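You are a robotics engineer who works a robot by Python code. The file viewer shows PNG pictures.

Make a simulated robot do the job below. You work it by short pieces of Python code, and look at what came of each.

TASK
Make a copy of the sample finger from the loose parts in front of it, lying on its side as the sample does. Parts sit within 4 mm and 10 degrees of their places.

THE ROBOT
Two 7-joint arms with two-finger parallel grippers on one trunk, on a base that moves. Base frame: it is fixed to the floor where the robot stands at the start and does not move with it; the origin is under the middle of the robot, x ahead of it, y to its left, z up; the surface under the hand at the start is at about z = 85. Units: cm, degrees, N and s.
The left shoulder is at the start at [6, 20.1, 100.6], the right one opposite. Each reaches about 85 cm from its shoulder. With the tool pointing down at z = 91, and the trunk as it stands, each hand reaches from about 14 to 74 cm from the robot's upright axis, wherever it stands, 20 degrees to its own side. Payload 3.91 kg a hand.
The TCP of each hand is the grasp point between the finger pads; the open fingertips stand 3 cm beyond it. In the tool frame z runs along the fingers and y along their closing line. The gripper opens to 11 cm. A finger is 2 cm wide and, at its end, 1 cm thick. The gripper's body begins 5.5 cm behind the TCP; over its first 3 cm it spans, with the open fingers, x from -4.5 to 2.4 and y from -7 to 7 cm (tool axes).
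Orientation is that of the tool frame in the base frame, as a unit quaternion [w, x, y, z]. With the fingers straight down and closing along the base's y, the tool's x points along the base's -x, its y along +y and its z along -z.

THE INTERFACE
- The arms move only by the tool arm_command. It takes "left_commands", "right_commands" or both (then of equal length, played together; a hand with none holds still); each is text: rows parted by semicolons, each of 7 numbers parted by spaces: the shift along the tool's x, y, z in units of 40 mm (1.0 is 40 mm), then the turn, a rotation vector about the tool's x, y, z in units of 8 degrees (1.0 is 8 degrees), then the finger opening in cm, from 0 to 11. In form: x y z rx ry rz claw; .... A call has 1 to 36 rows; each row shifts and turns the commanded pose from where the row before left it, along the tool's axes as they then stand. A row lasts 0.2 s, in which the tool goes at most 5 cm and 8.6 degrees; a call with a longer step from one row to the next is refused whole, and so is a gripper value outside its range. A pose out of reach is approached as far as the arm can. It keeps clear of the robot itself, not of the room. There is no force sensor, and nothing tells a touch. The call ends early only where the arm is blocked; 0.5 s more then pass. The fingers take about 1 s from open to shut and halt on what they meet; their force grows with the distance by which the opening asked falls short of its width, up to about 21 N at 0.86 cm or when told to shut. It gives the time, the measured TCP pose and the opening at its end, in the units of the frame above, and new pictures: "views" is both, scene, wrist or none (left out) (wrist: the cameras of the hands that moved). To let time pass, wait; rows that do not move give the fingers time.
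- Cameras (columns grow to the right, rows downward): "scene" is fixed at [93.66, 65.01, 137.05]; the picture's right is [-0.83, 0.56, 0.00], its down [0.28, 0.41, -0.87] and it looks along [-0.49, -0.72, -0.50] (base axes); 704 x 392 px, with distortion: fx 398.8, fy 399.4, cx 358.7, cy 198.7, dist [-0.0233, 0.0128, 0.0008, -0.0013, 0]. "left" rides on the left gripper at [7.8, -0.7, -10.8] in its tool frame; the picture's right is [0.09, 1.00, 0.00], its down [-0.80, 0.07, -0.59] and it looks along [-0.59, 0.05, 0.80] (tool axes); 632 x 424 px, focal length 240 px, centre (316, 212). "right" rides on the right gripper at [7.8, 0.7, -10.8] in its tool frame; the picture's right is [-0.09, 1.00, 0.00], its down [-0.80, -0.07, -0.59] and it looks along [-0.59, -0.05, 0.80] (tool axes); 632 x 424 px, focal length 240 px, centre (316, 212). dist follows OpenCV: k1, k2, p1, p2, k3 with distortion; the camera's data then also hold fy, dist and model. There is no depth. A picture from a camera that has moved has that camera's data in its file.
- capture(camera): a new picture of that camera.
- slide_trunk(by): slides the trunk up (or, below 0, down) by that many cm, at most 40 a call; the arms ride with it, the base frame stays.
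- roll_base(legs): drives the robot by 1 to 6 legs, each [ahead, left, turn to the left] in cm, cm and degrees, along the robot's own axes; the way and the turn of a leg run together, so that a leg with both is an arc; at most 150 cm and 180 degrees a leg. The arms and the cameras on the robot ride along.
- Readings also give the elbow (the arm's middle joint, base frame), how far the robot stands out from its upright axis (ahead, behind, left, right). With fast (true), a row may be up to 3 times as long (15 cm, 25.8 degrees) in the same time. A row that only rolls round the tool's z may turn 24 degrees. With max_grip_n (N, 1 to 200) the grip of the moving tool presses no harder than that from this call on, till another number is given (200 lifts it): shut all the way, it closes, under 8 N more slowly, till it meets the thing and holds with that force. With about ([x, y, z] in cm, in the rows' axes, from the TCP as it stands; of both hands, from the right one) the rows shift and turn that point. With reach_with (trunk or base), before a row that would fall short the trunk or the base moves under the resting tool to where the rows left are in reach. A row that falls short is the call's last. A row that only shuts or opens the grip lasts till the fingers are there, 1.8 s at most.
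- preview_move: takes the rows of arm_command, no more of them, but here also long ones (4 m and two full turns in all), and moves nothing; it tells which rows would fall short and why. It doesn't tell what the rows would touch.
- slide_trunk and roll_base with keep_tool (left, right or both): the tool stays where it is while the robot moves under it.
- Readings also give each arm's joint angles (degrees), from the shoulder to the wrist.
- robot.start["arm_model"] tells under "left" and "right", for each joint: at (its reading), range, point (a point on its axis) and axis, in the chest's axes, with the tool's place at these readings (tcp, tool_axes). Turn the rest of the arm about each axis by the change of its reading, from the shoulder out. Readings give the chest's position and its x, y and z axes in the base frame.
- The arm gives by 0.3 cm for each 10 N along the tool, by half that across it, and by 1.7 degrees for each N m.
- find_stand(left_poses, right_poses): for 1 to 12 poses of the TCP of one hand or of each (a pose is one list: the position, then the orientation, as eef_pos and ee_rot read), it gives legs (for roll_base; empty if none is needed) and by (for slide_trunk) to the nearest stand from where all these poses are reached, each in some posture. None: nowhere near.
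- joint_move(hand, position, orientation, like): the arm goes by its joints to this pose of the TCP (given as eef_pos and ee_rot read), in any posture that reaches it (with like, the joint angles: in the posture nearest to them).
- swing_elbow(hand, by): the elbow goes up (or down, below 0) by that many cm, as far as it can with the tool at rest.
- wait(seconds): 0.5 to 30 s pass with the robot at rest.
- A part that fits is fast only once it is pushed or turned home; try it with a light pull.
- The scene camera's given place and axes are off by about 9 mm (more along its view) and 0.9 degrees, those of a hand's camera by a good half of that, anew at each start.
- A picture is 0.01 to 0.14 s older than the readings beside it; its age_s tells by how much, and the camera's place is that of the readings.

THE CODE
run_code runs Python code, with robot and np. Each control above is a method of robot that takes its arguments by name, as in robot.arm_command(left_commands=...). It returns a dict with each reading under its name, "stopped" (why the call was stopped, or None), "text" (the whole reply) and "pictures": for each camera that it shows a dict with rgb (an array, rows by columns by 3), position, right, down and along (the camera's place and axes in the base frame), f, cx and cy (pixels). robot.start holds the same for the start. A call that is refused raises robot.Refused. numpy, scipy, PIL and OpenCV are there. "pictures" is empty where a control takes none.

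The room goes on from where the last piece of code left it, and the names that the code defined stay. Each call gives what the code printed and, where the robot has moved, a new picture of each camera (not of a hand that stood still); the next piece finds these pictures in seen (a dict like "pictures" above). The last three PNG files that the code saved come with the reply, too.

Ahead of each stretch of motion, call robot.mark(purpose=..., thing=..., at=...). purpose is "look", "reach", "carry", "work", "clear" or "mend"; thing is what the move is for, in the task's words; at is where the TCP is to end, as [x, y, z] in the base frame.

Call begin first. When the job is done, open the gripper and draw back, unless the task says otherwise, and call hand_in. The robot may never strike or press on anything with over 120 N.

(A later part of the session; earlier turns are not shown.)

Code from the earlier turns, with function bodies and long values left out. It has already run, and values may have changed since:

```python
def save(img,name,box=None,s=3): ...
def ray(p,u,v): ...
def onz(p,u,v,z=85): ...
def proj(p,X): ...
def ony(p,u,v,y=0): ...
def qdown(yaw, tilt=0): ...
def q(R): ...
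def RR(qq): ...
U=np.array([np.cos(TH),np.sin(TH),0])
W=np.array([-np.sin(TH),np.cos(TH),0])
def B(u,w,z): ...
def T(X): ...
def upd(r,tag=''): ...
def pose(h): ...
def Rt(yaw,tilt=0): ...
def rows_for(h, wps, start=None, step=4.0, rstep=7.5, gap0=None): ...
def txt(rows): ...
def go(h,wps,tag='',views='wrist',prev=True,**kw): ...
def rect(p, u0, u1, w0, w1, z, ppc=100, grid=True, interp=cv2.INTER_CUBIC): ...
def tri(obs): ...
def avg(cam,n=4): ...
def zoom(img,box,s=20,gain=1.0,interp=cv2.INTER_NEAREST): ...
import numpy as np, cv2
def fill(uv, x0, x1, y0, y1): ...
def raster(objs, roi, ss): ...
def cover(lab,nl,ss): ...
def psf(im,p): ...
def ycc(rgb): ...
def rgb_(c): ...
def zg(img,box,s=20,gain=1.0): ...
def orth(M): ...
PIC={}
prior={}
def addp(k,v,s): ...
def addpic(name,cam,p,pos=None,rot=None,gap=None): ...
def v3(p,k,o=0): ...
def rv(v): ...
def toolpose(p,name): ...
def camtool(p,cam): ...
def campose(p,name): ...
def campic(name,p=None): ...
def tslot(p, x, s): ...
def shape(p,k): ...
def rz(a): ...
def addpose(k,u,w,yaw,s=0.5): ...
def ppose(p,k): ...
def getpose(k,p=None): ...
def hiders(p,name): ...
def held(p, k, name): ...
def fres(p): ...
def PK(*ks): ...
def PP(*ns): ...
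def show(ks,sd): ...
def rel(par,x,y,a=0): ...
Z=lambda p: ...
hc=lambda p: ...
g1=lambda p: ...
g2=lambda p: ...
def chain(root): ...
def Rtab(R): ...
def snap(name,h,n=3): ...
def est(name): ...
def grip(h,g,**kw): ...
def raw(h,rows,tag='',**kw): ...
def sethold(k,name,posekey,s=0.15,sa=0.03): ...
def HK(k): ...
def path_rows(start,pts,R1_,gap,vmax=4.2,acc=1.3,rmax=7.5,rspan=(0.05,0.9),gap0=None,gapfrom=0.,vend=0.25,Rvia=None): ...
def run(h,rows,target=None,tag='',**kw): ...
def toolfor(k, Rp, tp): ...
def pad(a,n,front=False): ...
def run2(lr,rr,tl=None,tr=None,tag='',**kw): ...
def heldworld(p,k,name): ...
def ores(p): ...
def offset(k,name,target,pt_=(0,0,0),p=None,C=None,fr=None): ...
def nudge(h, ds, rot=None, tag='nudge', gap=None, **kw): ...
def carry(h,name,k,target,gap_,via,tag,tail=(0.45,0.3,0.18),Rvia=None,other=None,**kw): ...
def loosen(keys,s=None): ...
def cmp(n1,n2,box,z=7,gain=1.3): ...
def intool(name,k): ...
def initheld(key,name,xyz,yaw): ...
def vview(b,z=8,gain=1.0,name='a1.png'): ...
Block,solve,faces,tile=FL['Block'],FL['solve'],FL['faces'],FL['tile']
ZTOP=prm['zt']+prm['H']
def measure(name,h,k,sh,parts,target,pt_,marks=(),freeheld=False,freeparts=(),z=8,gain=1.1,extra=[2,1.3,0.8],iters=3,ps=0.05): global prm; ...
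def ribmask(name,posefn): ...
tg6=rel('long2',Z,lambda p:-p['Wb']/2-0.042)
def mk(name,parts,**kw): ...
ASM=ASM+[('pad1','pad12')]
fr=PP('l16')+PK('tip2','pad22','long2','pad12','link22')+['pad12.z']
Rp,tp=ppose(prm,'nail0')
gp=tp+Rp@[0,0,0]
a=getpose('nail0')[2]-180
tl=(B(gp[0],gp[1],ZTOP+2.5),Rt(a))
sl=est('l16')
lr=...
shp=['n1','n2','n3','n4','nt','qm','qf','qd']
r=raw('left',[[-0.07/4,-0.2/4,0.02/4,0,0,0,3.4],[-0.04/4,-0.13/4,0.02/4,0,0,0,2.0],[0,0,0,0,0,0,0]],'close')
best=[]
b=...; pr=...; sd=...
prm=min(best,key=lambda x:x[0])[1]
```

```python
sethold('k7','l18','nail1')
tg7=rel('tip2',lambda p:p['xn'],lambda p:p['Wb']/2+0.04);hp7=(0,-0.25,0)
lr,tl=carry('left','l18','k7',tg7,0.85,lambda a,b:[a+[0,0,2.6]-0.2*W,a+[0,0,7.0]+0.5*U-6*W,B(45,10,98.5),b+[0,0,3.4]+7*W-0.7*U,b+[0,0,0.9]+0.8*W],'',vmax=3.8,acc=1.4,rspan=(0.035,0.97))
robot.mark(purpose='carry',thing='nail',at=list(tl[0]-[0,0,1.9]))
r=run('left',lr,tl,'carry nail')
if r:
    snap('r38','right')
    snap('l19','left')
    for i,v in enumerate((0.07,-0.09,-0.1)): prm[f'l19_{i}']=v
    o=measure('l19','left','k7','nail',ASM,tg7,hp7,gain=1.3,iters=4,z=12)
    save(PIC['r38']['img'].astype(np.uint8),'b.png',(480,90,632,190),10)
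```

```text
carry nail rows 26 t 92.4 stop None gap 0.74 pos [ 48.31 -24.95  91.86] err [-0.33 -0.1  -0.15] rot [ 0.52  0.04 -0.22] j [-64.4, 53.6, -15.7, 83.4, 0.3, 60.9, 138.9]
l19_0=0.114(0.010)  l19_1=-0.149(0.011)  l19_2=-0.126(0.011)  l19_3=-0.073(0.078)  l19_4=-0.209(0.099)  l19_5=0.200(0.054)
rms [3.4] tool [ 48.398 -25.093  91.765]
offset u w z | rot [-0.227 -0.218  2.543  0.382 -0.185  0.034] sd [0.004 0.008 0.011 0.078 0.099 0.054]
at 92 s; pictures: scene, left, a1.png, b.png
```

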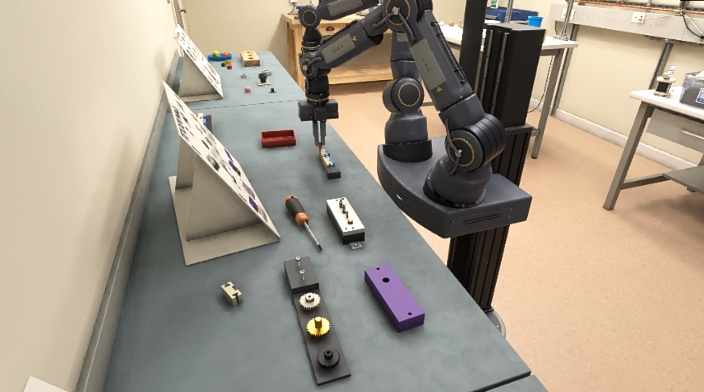

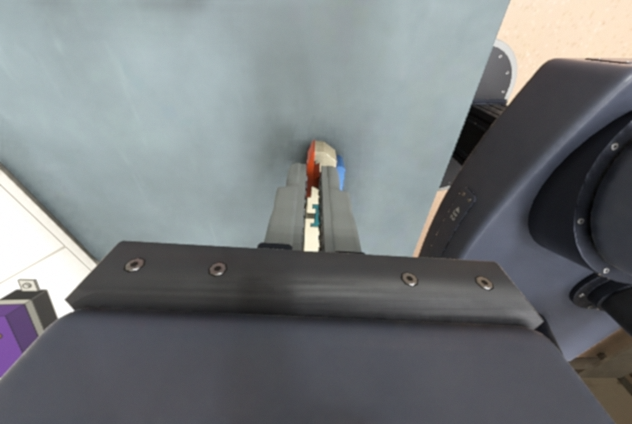

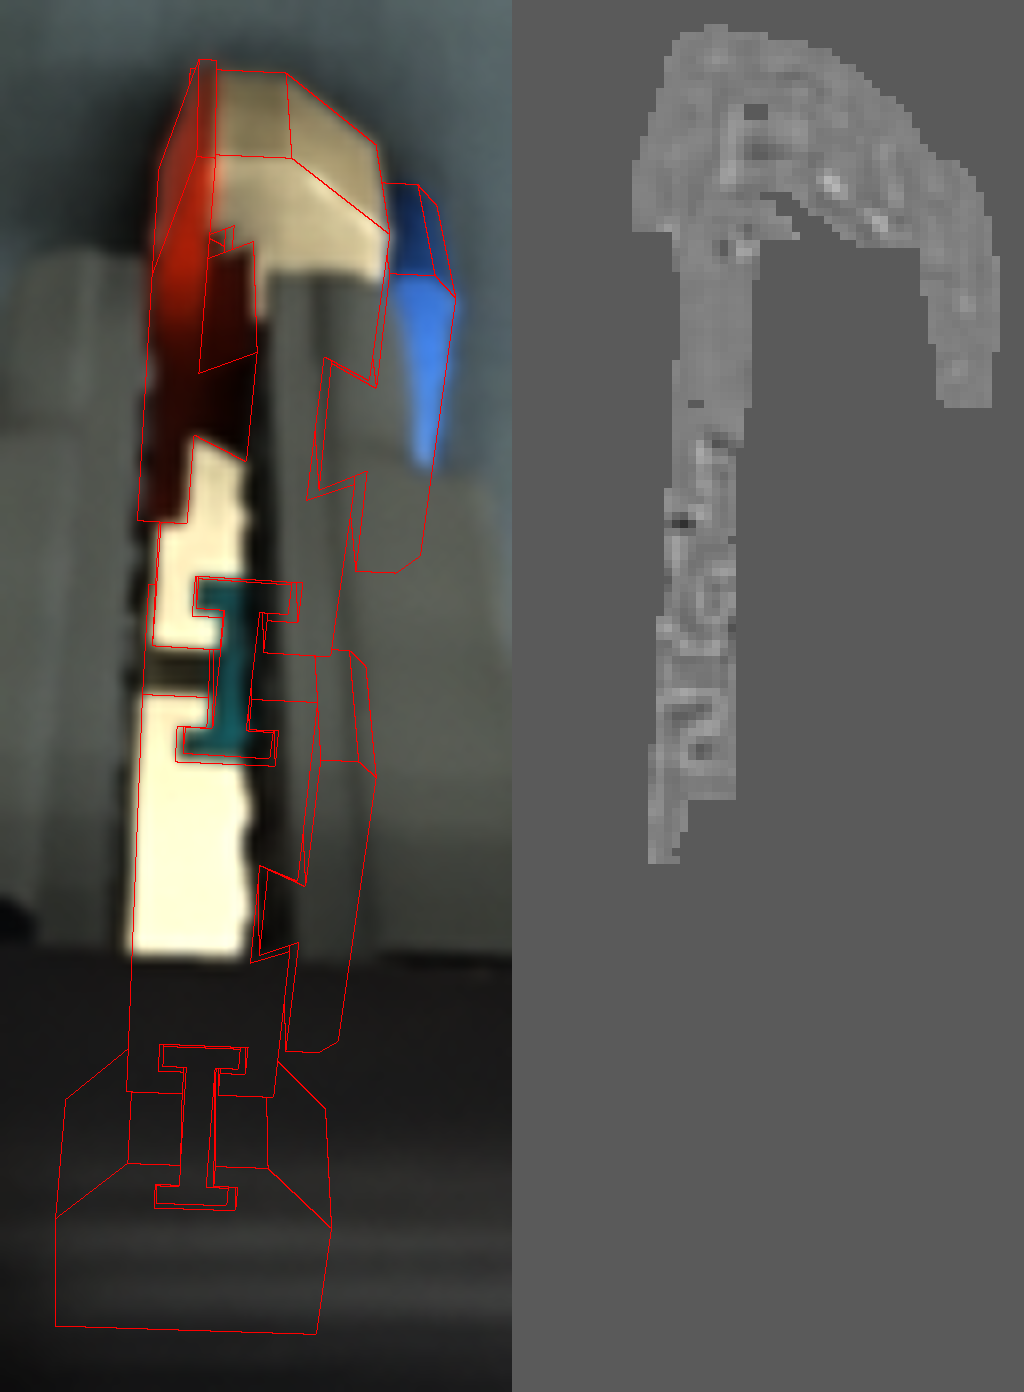

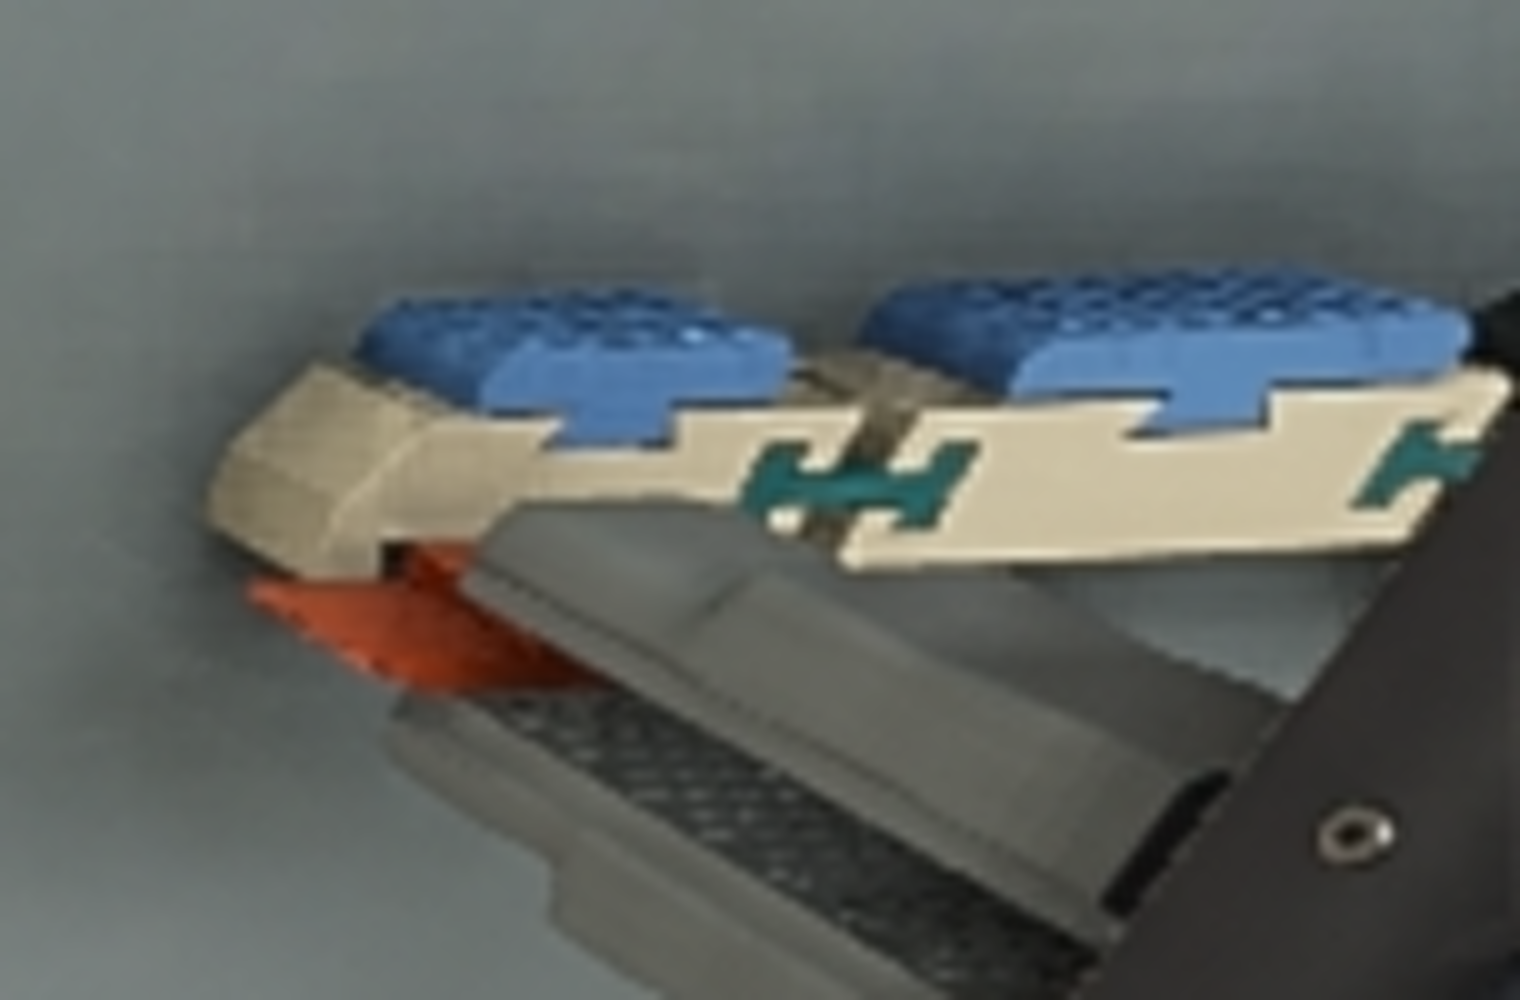

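```python
def mkx(rname,lname,parts,sh,k,**kw):
    def fn(p):
        Rc,tc=campose(p,rname);objs=[]
        for s_,kk in parts:
            o,h=shape(p,s_);R,t=ppose(p,kk);objs.append((faces(o,0,h),Rc.T@R,Rc.T@(t-tc)))
        o,h=shape(p,sh);R,t=heldworld(p,k,lname);objs.append((faces(o,0,h),Rc.T@R,Rc.T@(t-tc)))
        Rl,tl_=campose(p,lname)
        hid=[(f,Rc.T@Rl@R_,Rc.T@(Rl@t_+tl_-tc)) for f,R_,t_ in hiders(p,lname)]
        return objs,hid
    return Block(PIC[rname]['img'],'right',fn,name=rname,ss=5,**kw)
def measure2(ln,rn,init=None,freeheld=False):
    global prm
    if ln not in PIC: snap(ln,'left')
    if rn not in PIC: snap(rn,'right')
    for n in(ln,rn):
        for i in range(3,6): prior[f'{n}_{i}']=(0,0.0025)
    for i,v in enumerate((0.09,-0.1,-0.1)): prior[f'{ln}_{i}']=(v,0.06);prm[f'{ln}_{i}']=prm[f'{ln}_{i}'] or v
    bl=mk(ln,ASM+[('nail','k7')],ss=4,roi=(290,130,352,248));br=mkx(rn,ln,ASM[1:],'nail','k7',roi=(492,105,626,168))
    prm,sd,C=solve([bl],prm,PP(ln),prior,iters=4,extra=[2,1.3,.8],verbose=False)
    print('left only:',end=' ');offset('k7',ln,tg7,hp7)
    prm,sd,C=solve([br],prm,PP(rn),prior,iters=3,extra=[1.5,1,.6],verbose=False)
    fr=PP(ln,rn)+(HK('k7') if freeheld else []);pr=dict(prior)
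    for f in fr[12:]: pr[f]=(prm[f],0.04 if f[-1] in '02' else 0.015 if f[-1]=='1' else 0.005)
    prm,sd,C=solve([bl,br],prm,fr,pr,iters=4,extra=[.5]*4,verbose=False);show(fr,sd)
    o=offset('k7',ln,tg7,hp7,C=C,fr=fr);print('tool',toolpose(prm,ln)[1].round(3))
    vview(bl,10,1.4);vview(br,12,1.2,'b.png');return o
nudge('left',[(0.07,0.05,-0.08),(0.07,0.05,-0.08),(0.05,0.03,-0.08),(0,0,-0.06)])
o=measure2('l20','r39',freeheld=True)
```

```text
nudge rows 4 t 93.3 stop None gap 0.74 pos [ 48.62 -24.98  91.59] err [ 0.12 -0.16  0.03] rot [0. 0. 0.] j [-64.0, 53.8, -15.7, 83.6, 0.3, 60.6, 138.6]
left only: offset u w z | rot [-0.019  0.037  2.243  0.668  0.077  0.216] sd 
l20_0=0.104(0.010)  l20_1=0.024(0.013)  l20_2=-0.178(0.014)  l20_3=0.225(0.099)  l20_4=-0.023(0.106)  l20_5=0.441(0.051)  r39_0=0.126(0.014)  r39_1=-0.056(0.008)  r39_2=0.062(0.010)  r39_3=-0.225(0.009)  r39_4=-0.052(0.049)  r39_5=0.108(0.015)  k7.h0=-0.030(0.016)  k7.h1=-0.001(0.007)  k7.h2=0.045(0.023)  k7.h3=-0.140(0.205)  k7.h4=0.031(0.261)  k7.h5=0.269(0.167)
offset u w z | rot [-0.021  0.085  2.17   0.755  0.211 -0.084] sd [0.008 0.016 0.022 0.277 0.23  0.173]
tool [ 48.62  -24.852  91.435]
at 93 s; pictures: scene, a1.png, b.png
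```

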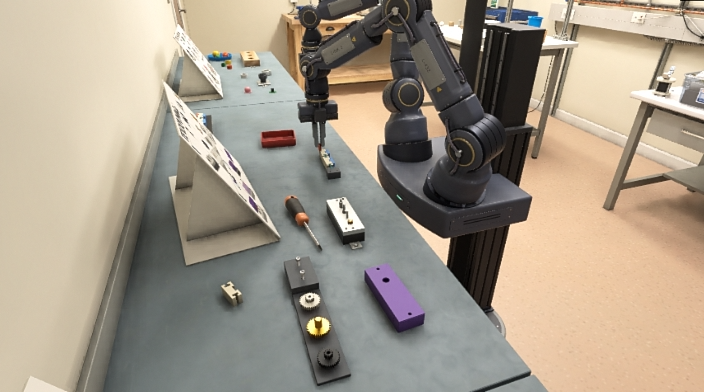

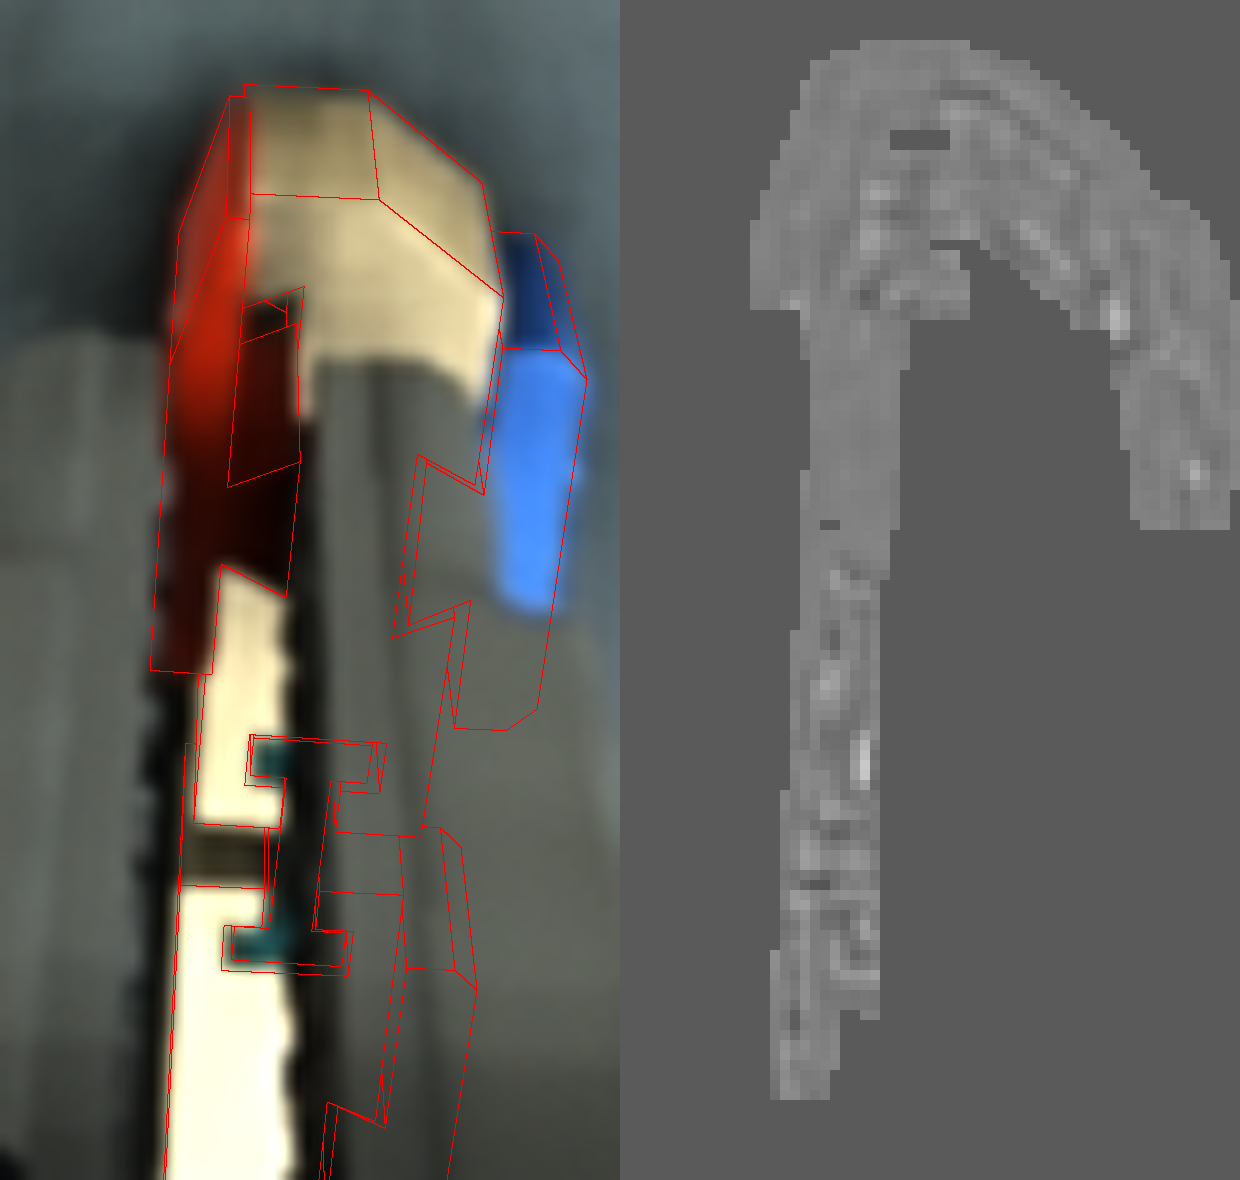

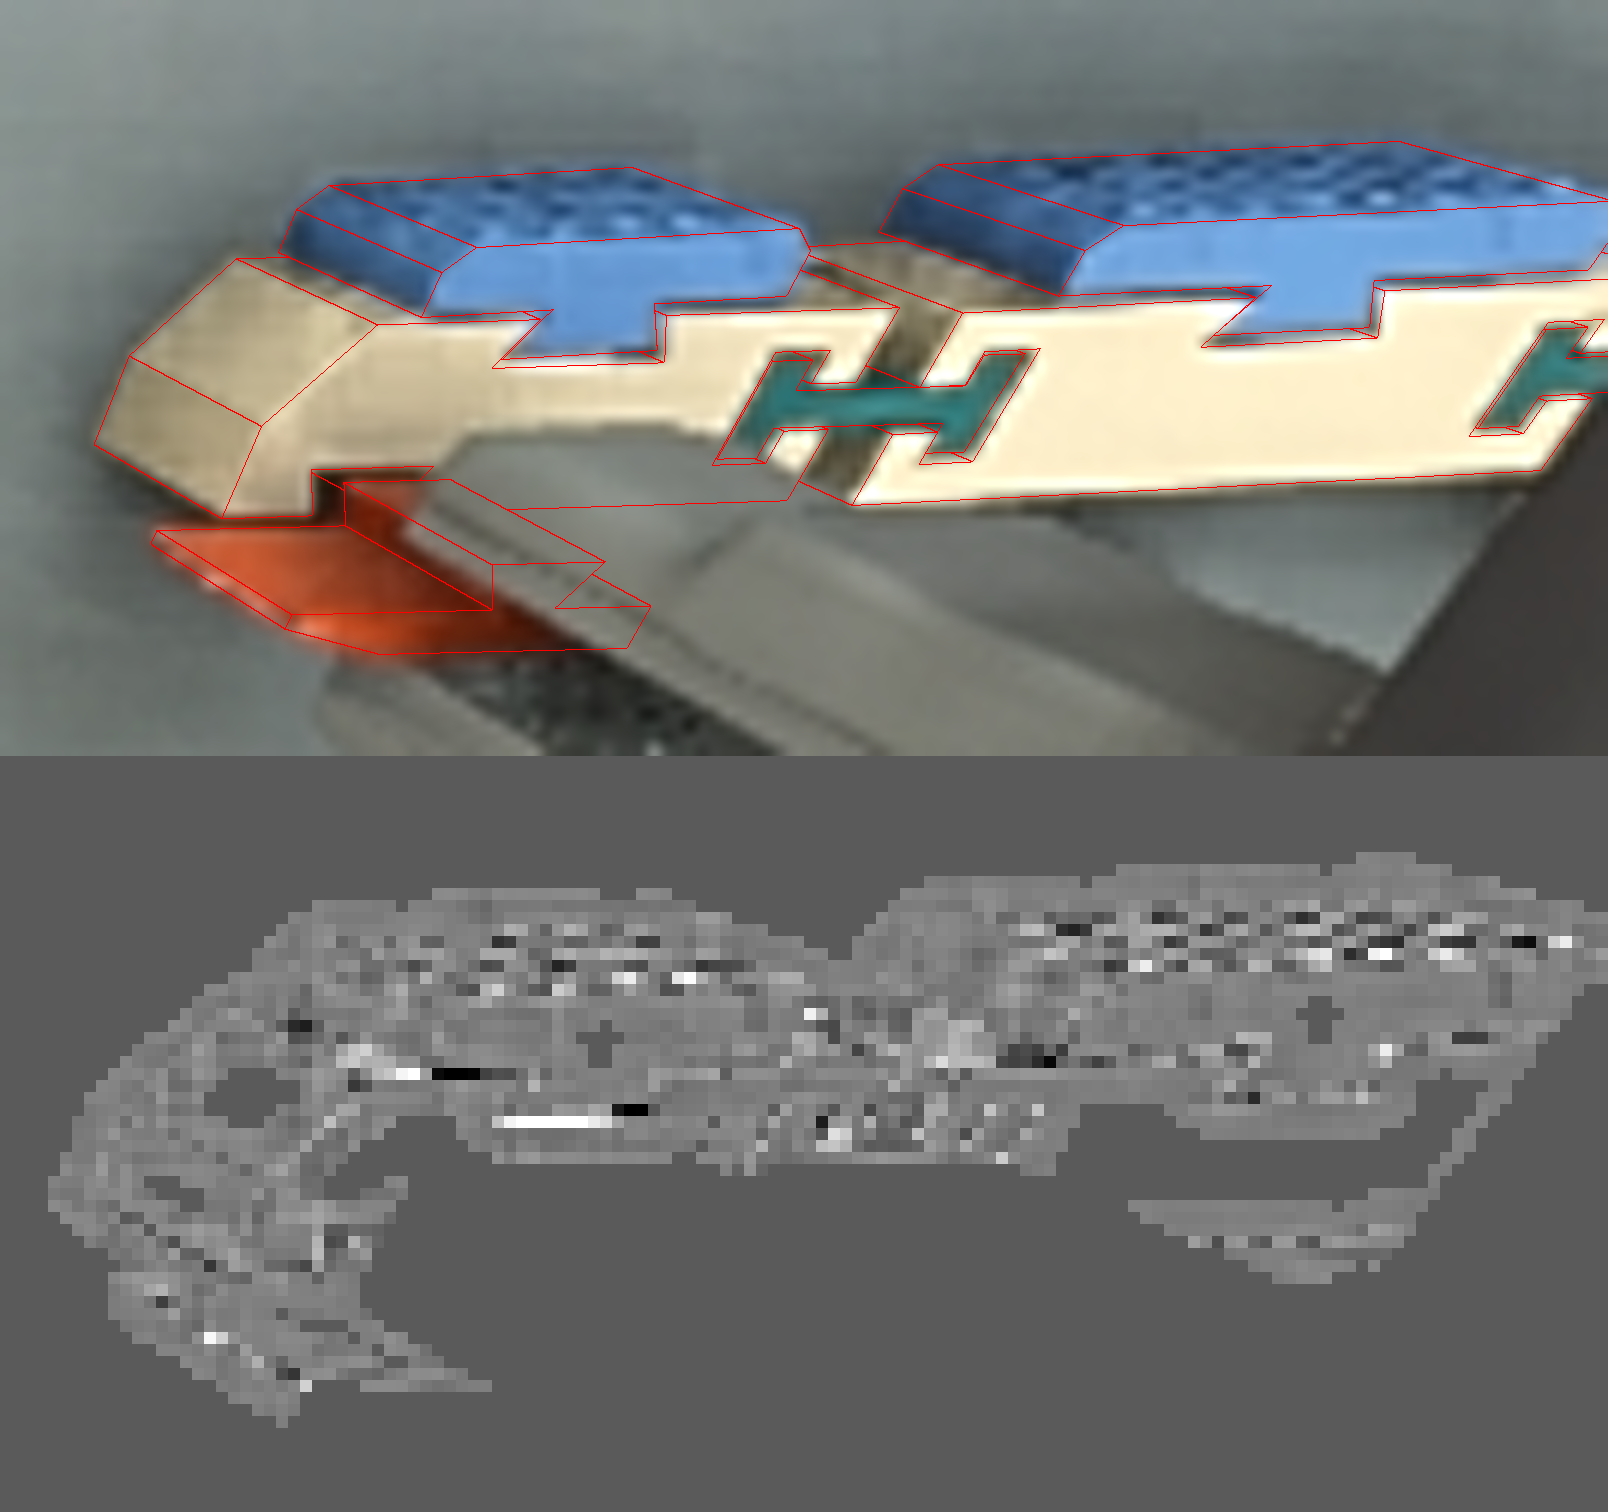

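```python
nudge('left',[(0.01,-0.015,-0.05),(0.005,-0.015,-0.06),(0,0,-0.05)])
o=measure2('l21','r40')
```

```text
nudge rows 3 t 94.2 stop None gap 0.74 pos [ 48.59 -24.89  91.42] err [-0.05  0.12 -0.01] rot [0. 0. 0.] j [-64.0, 54.0, -15.7, 83.6, 0.3, 60.3, 138.6]
left only: offset u w z | rot [-0.003  0.039  2.022  0.475  0.294 -0.056] sd 
l21_0=0.133(0.010)  l21_1=0.002(0.012)  l21_2=-0.124(0.011)  l21_3=-0.025(0.100)  l21_4=0.186(0.110)  l21_5=0.418(0.046)  r40_0=0.112(0.015)  r40_1=-0.058(0.009)  r40_2=0.012(0.011)  r40_3=-0.177(0.010)  r40_4=-0.189(0.054)  r40_5=0.140(0.016)
offset u w z | rot [-0.008  0.049  2.009  0.507  0.388 -0.11 ] sd [0.004 0.008 0.011 0.1   0.11  0.046]
tool [ 48.647 -24.869  91.274]
at 94 s; pictures: scene, a1.png, b.png
```

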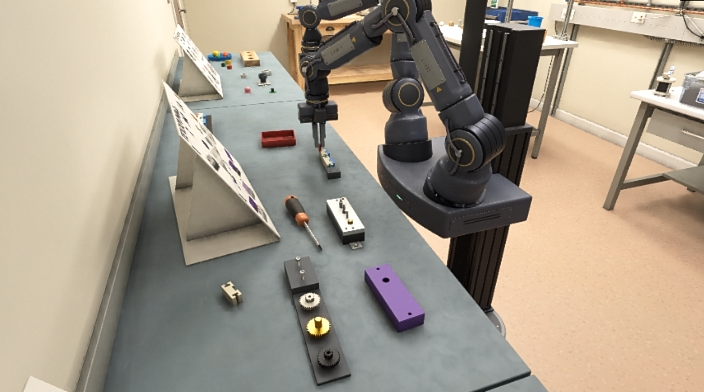

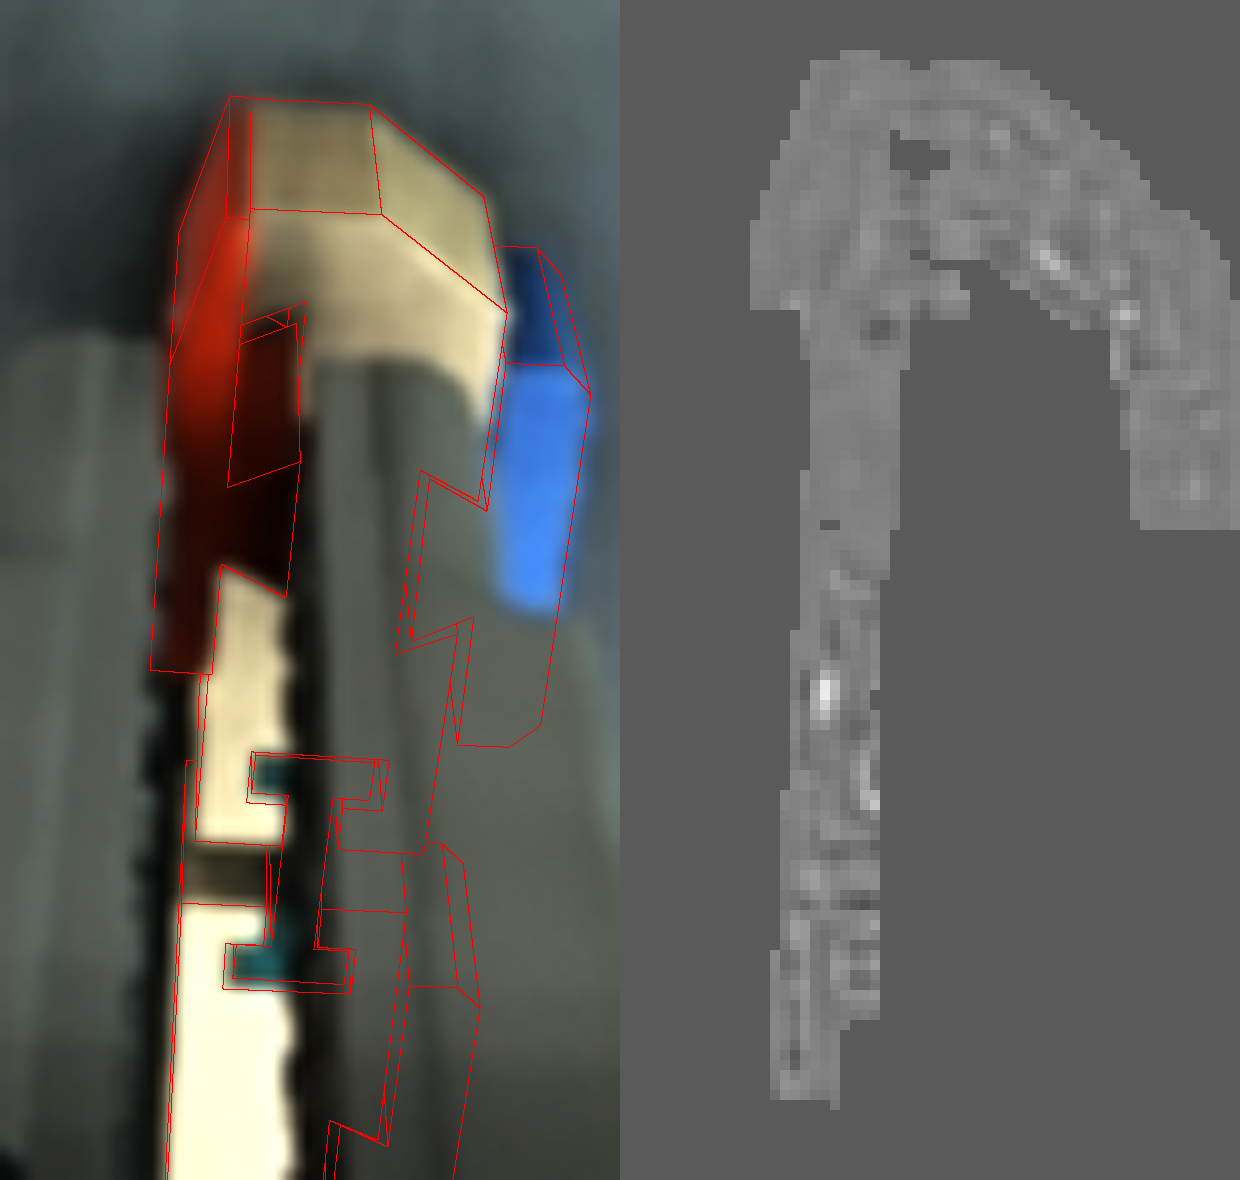

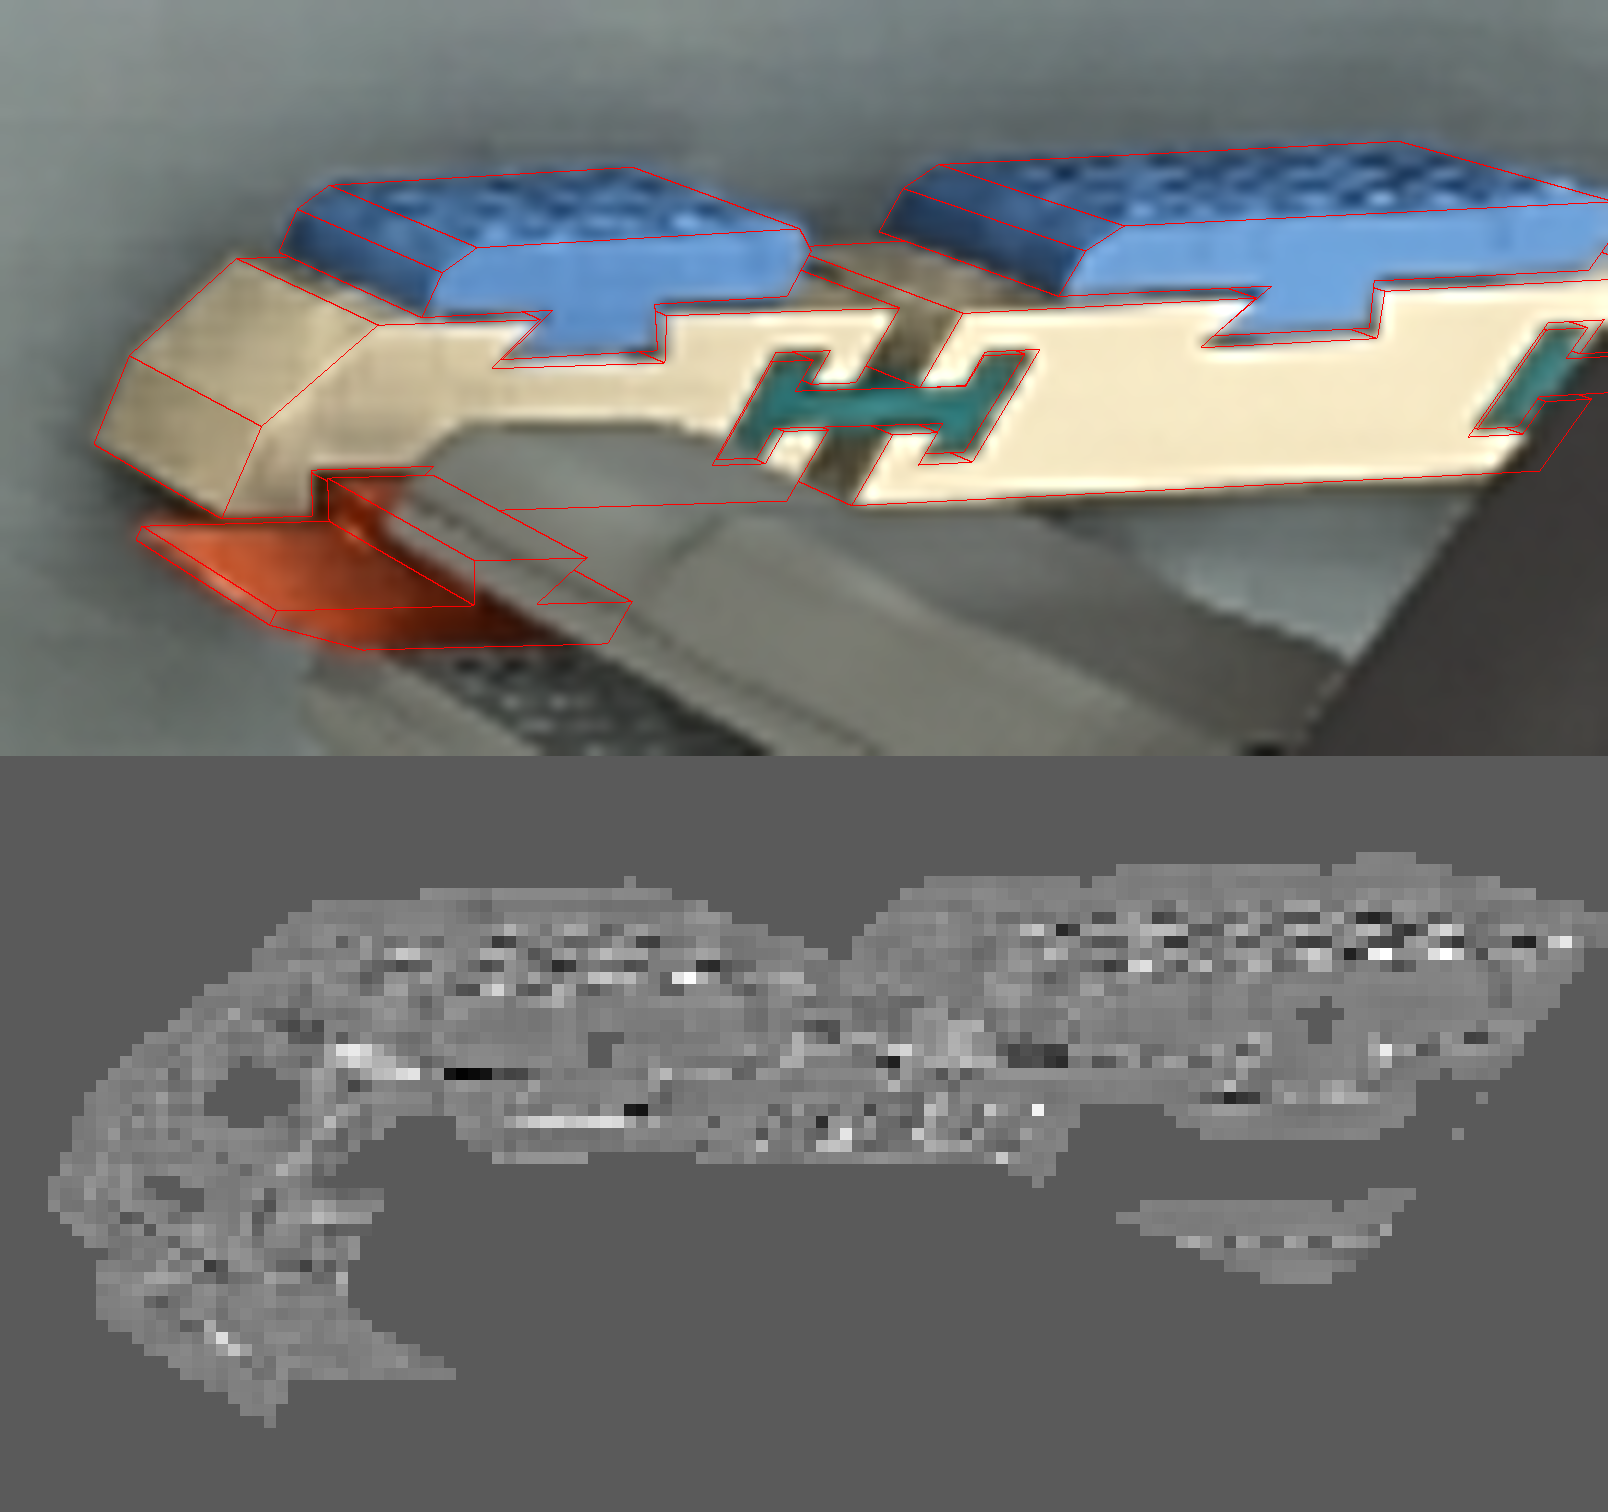

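```python
nudge('left',[(0.0,-0.02,-0.01),(0.0,-0.012,-0.04),(0,0,-0.08),(0,0,-0.12),(0,0,-0.15)])
o=measure2('l22','r41')
cmp('l21','l22',(290,130,352,248),7)
```

```text
nudge rows 5 t 95.7 stop None gap 0.74 pos [ 48.65 -24.9   90.83] err [ 0.07  0.02 -0.19] rot [0. 0. 0.] j [-63.9, 54.4, -15.7, 83.7, 0.4, 59.8, 138.6]
left only: offset u w z | rot [ 0.031  0.029  1.666  0.492  0.299 -0.072] sd 
l22_0=0.101(0.009)  l22_1=0.007(0.012)  l22_2=-0.003(0.012)  l22_3=-0.103(0.099)  l22_4=0.080(0.107)  l22_5=0.448(0.047)  r41_0=0.127(0.017)  r41_1=-0.060(0.009)  r41_2=0.035(0.012)  r41_3=-0.200(0.010)  r41_4=-0.117(0.059)  r41_5=0.134(0.018)
offset u w z | rot [ 0.032  0.024  1.676  0.433  0.288 -0.041] sd [0.004 0.009 0.012 0.099 0.107 0.047]
tool [ 48.679 -24.888  90.941]
at 96 s; pictures: scene, left, a1.png, b.png, a.png
```

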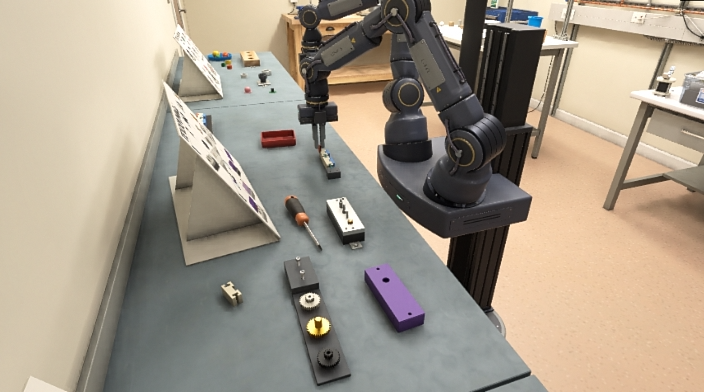

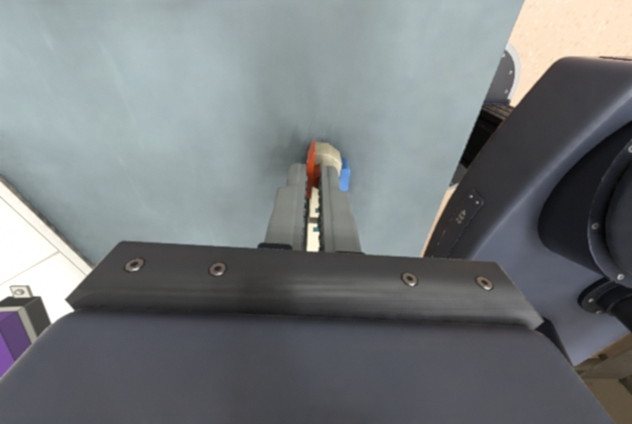

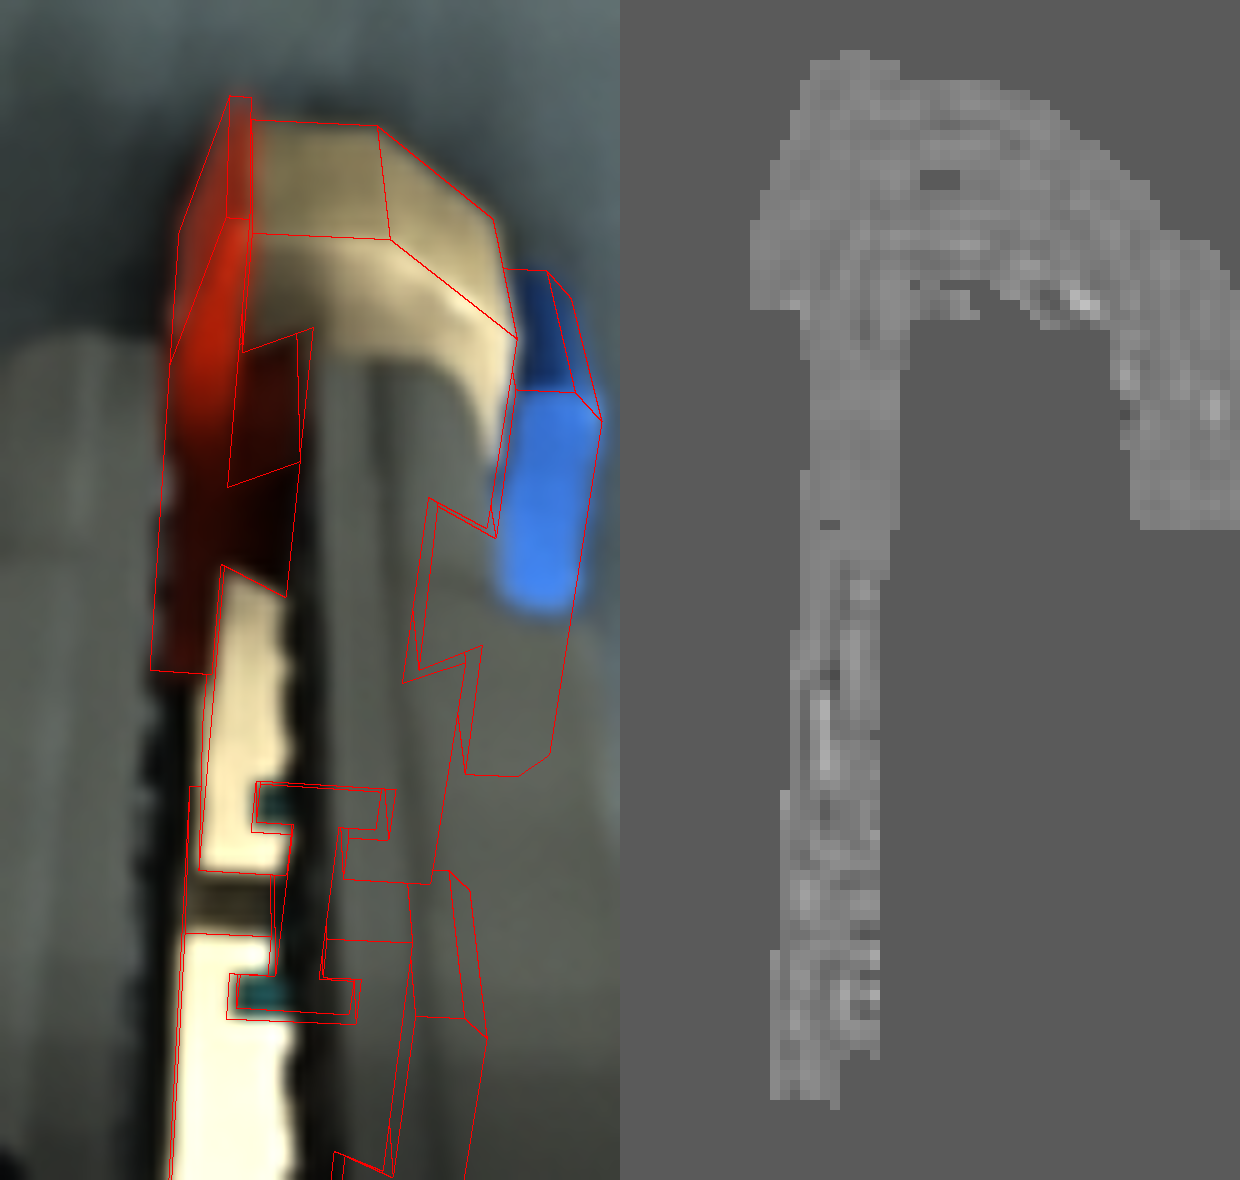

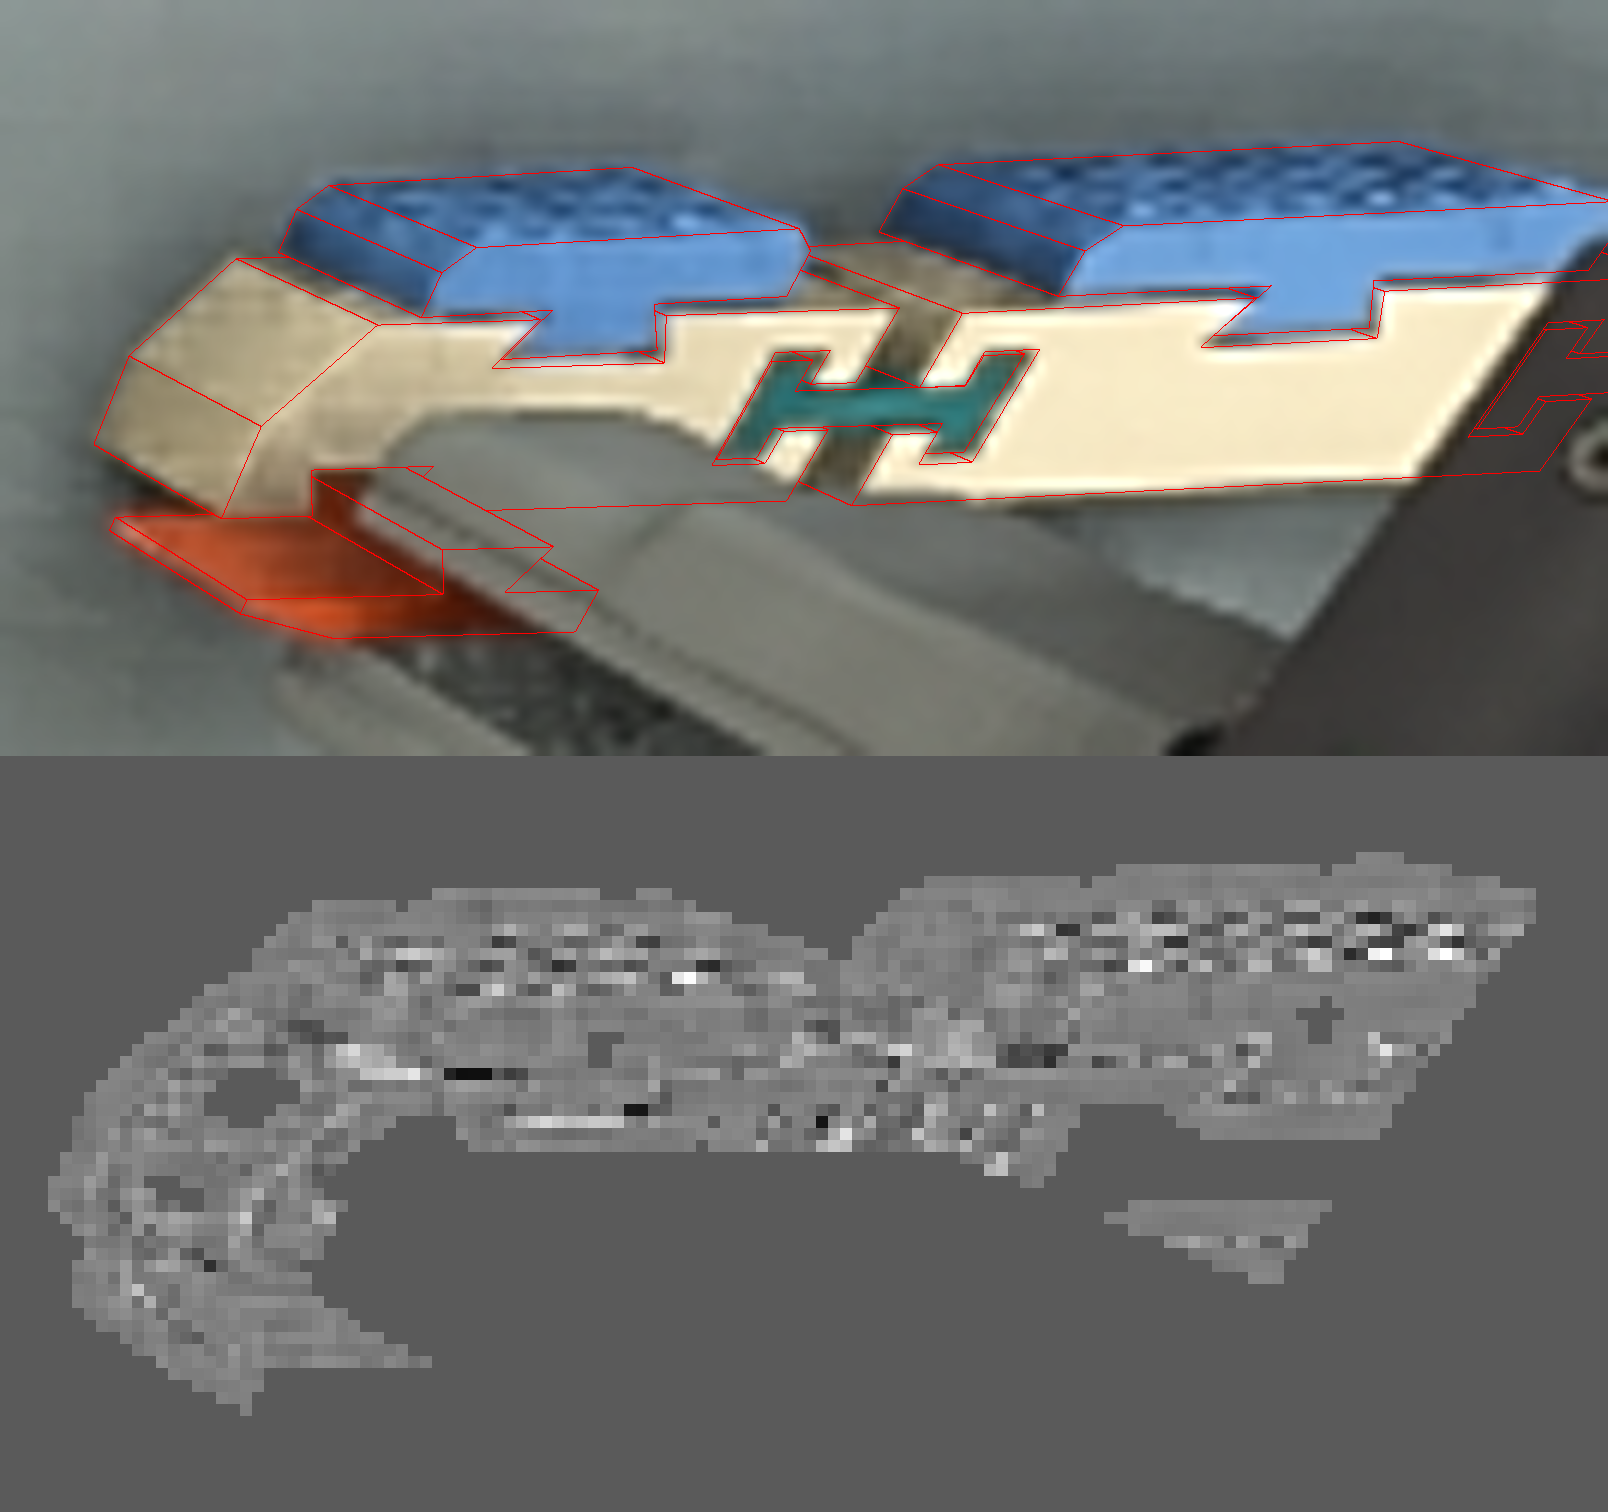

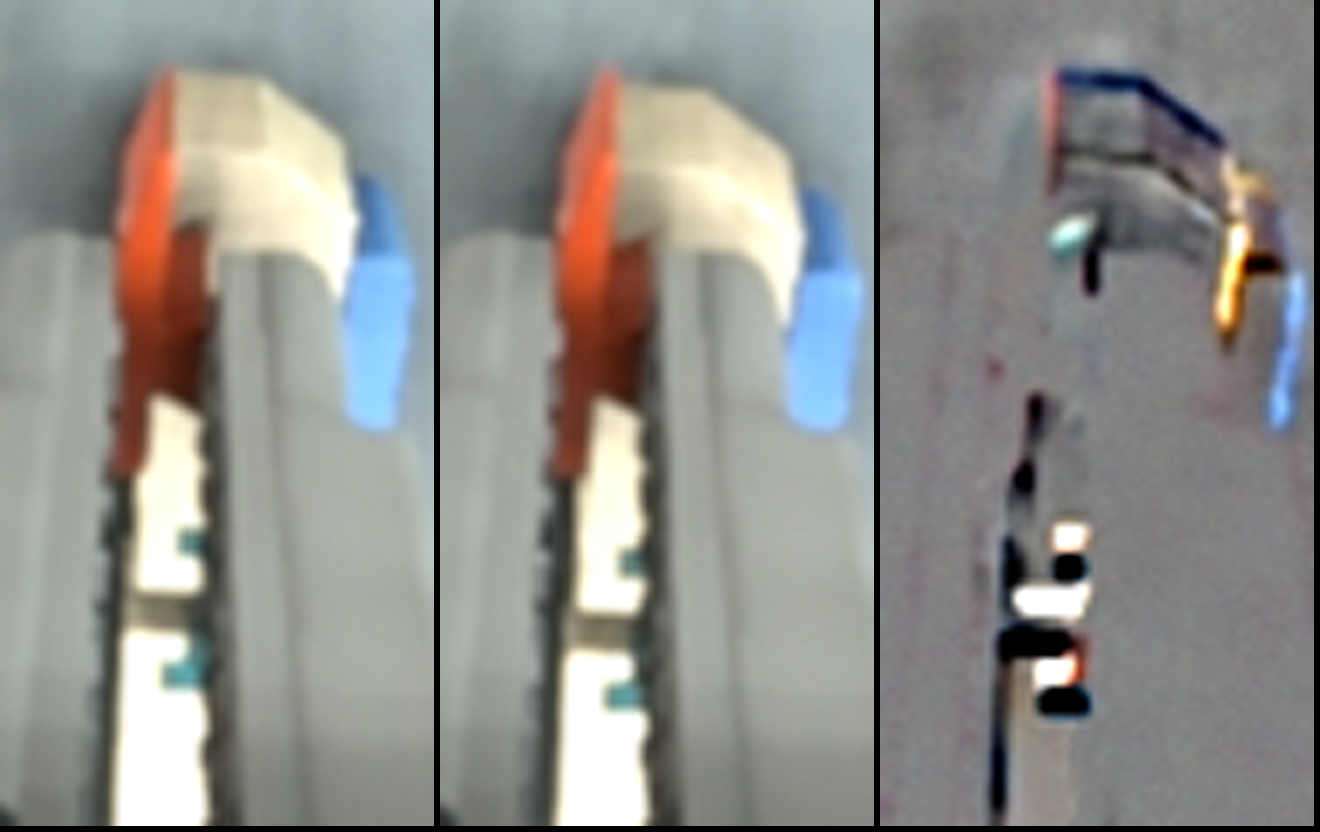

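```python
p,R=pose('left') if isinstance(pose('left'),tuple) else (pose('left'),None)
print(T(p))
robot.mark(purpose='carry',thing='nail',at=[float(v) for v in (np.array(p)+[0,0,-0.77])])
r=nudge('left',[(-0.015,-0.01,-0.22),(0,0,-0.28),(0,0,-0.19),(0,0,-0.08)])
p=pose('left'); p=p[0] if isinstance(p,tuple) else p
print(T(p))
```

```text
[ 48.6516565  -24.90320501  90.83      ]
nudge rows 4 t 96.7 stop None gap 0.74 pos [ 48.46 -24.94  90.27] err [-0.18 -0.03  0.21] rot [0. 0. 0.] j [-63.7, 55.0, -15.7, 84.2, 0.5, 58.7, 138.5]
[ 48.45545297 -24.94325716  90.27      ]
at 97 s; pictures: scene, left
```

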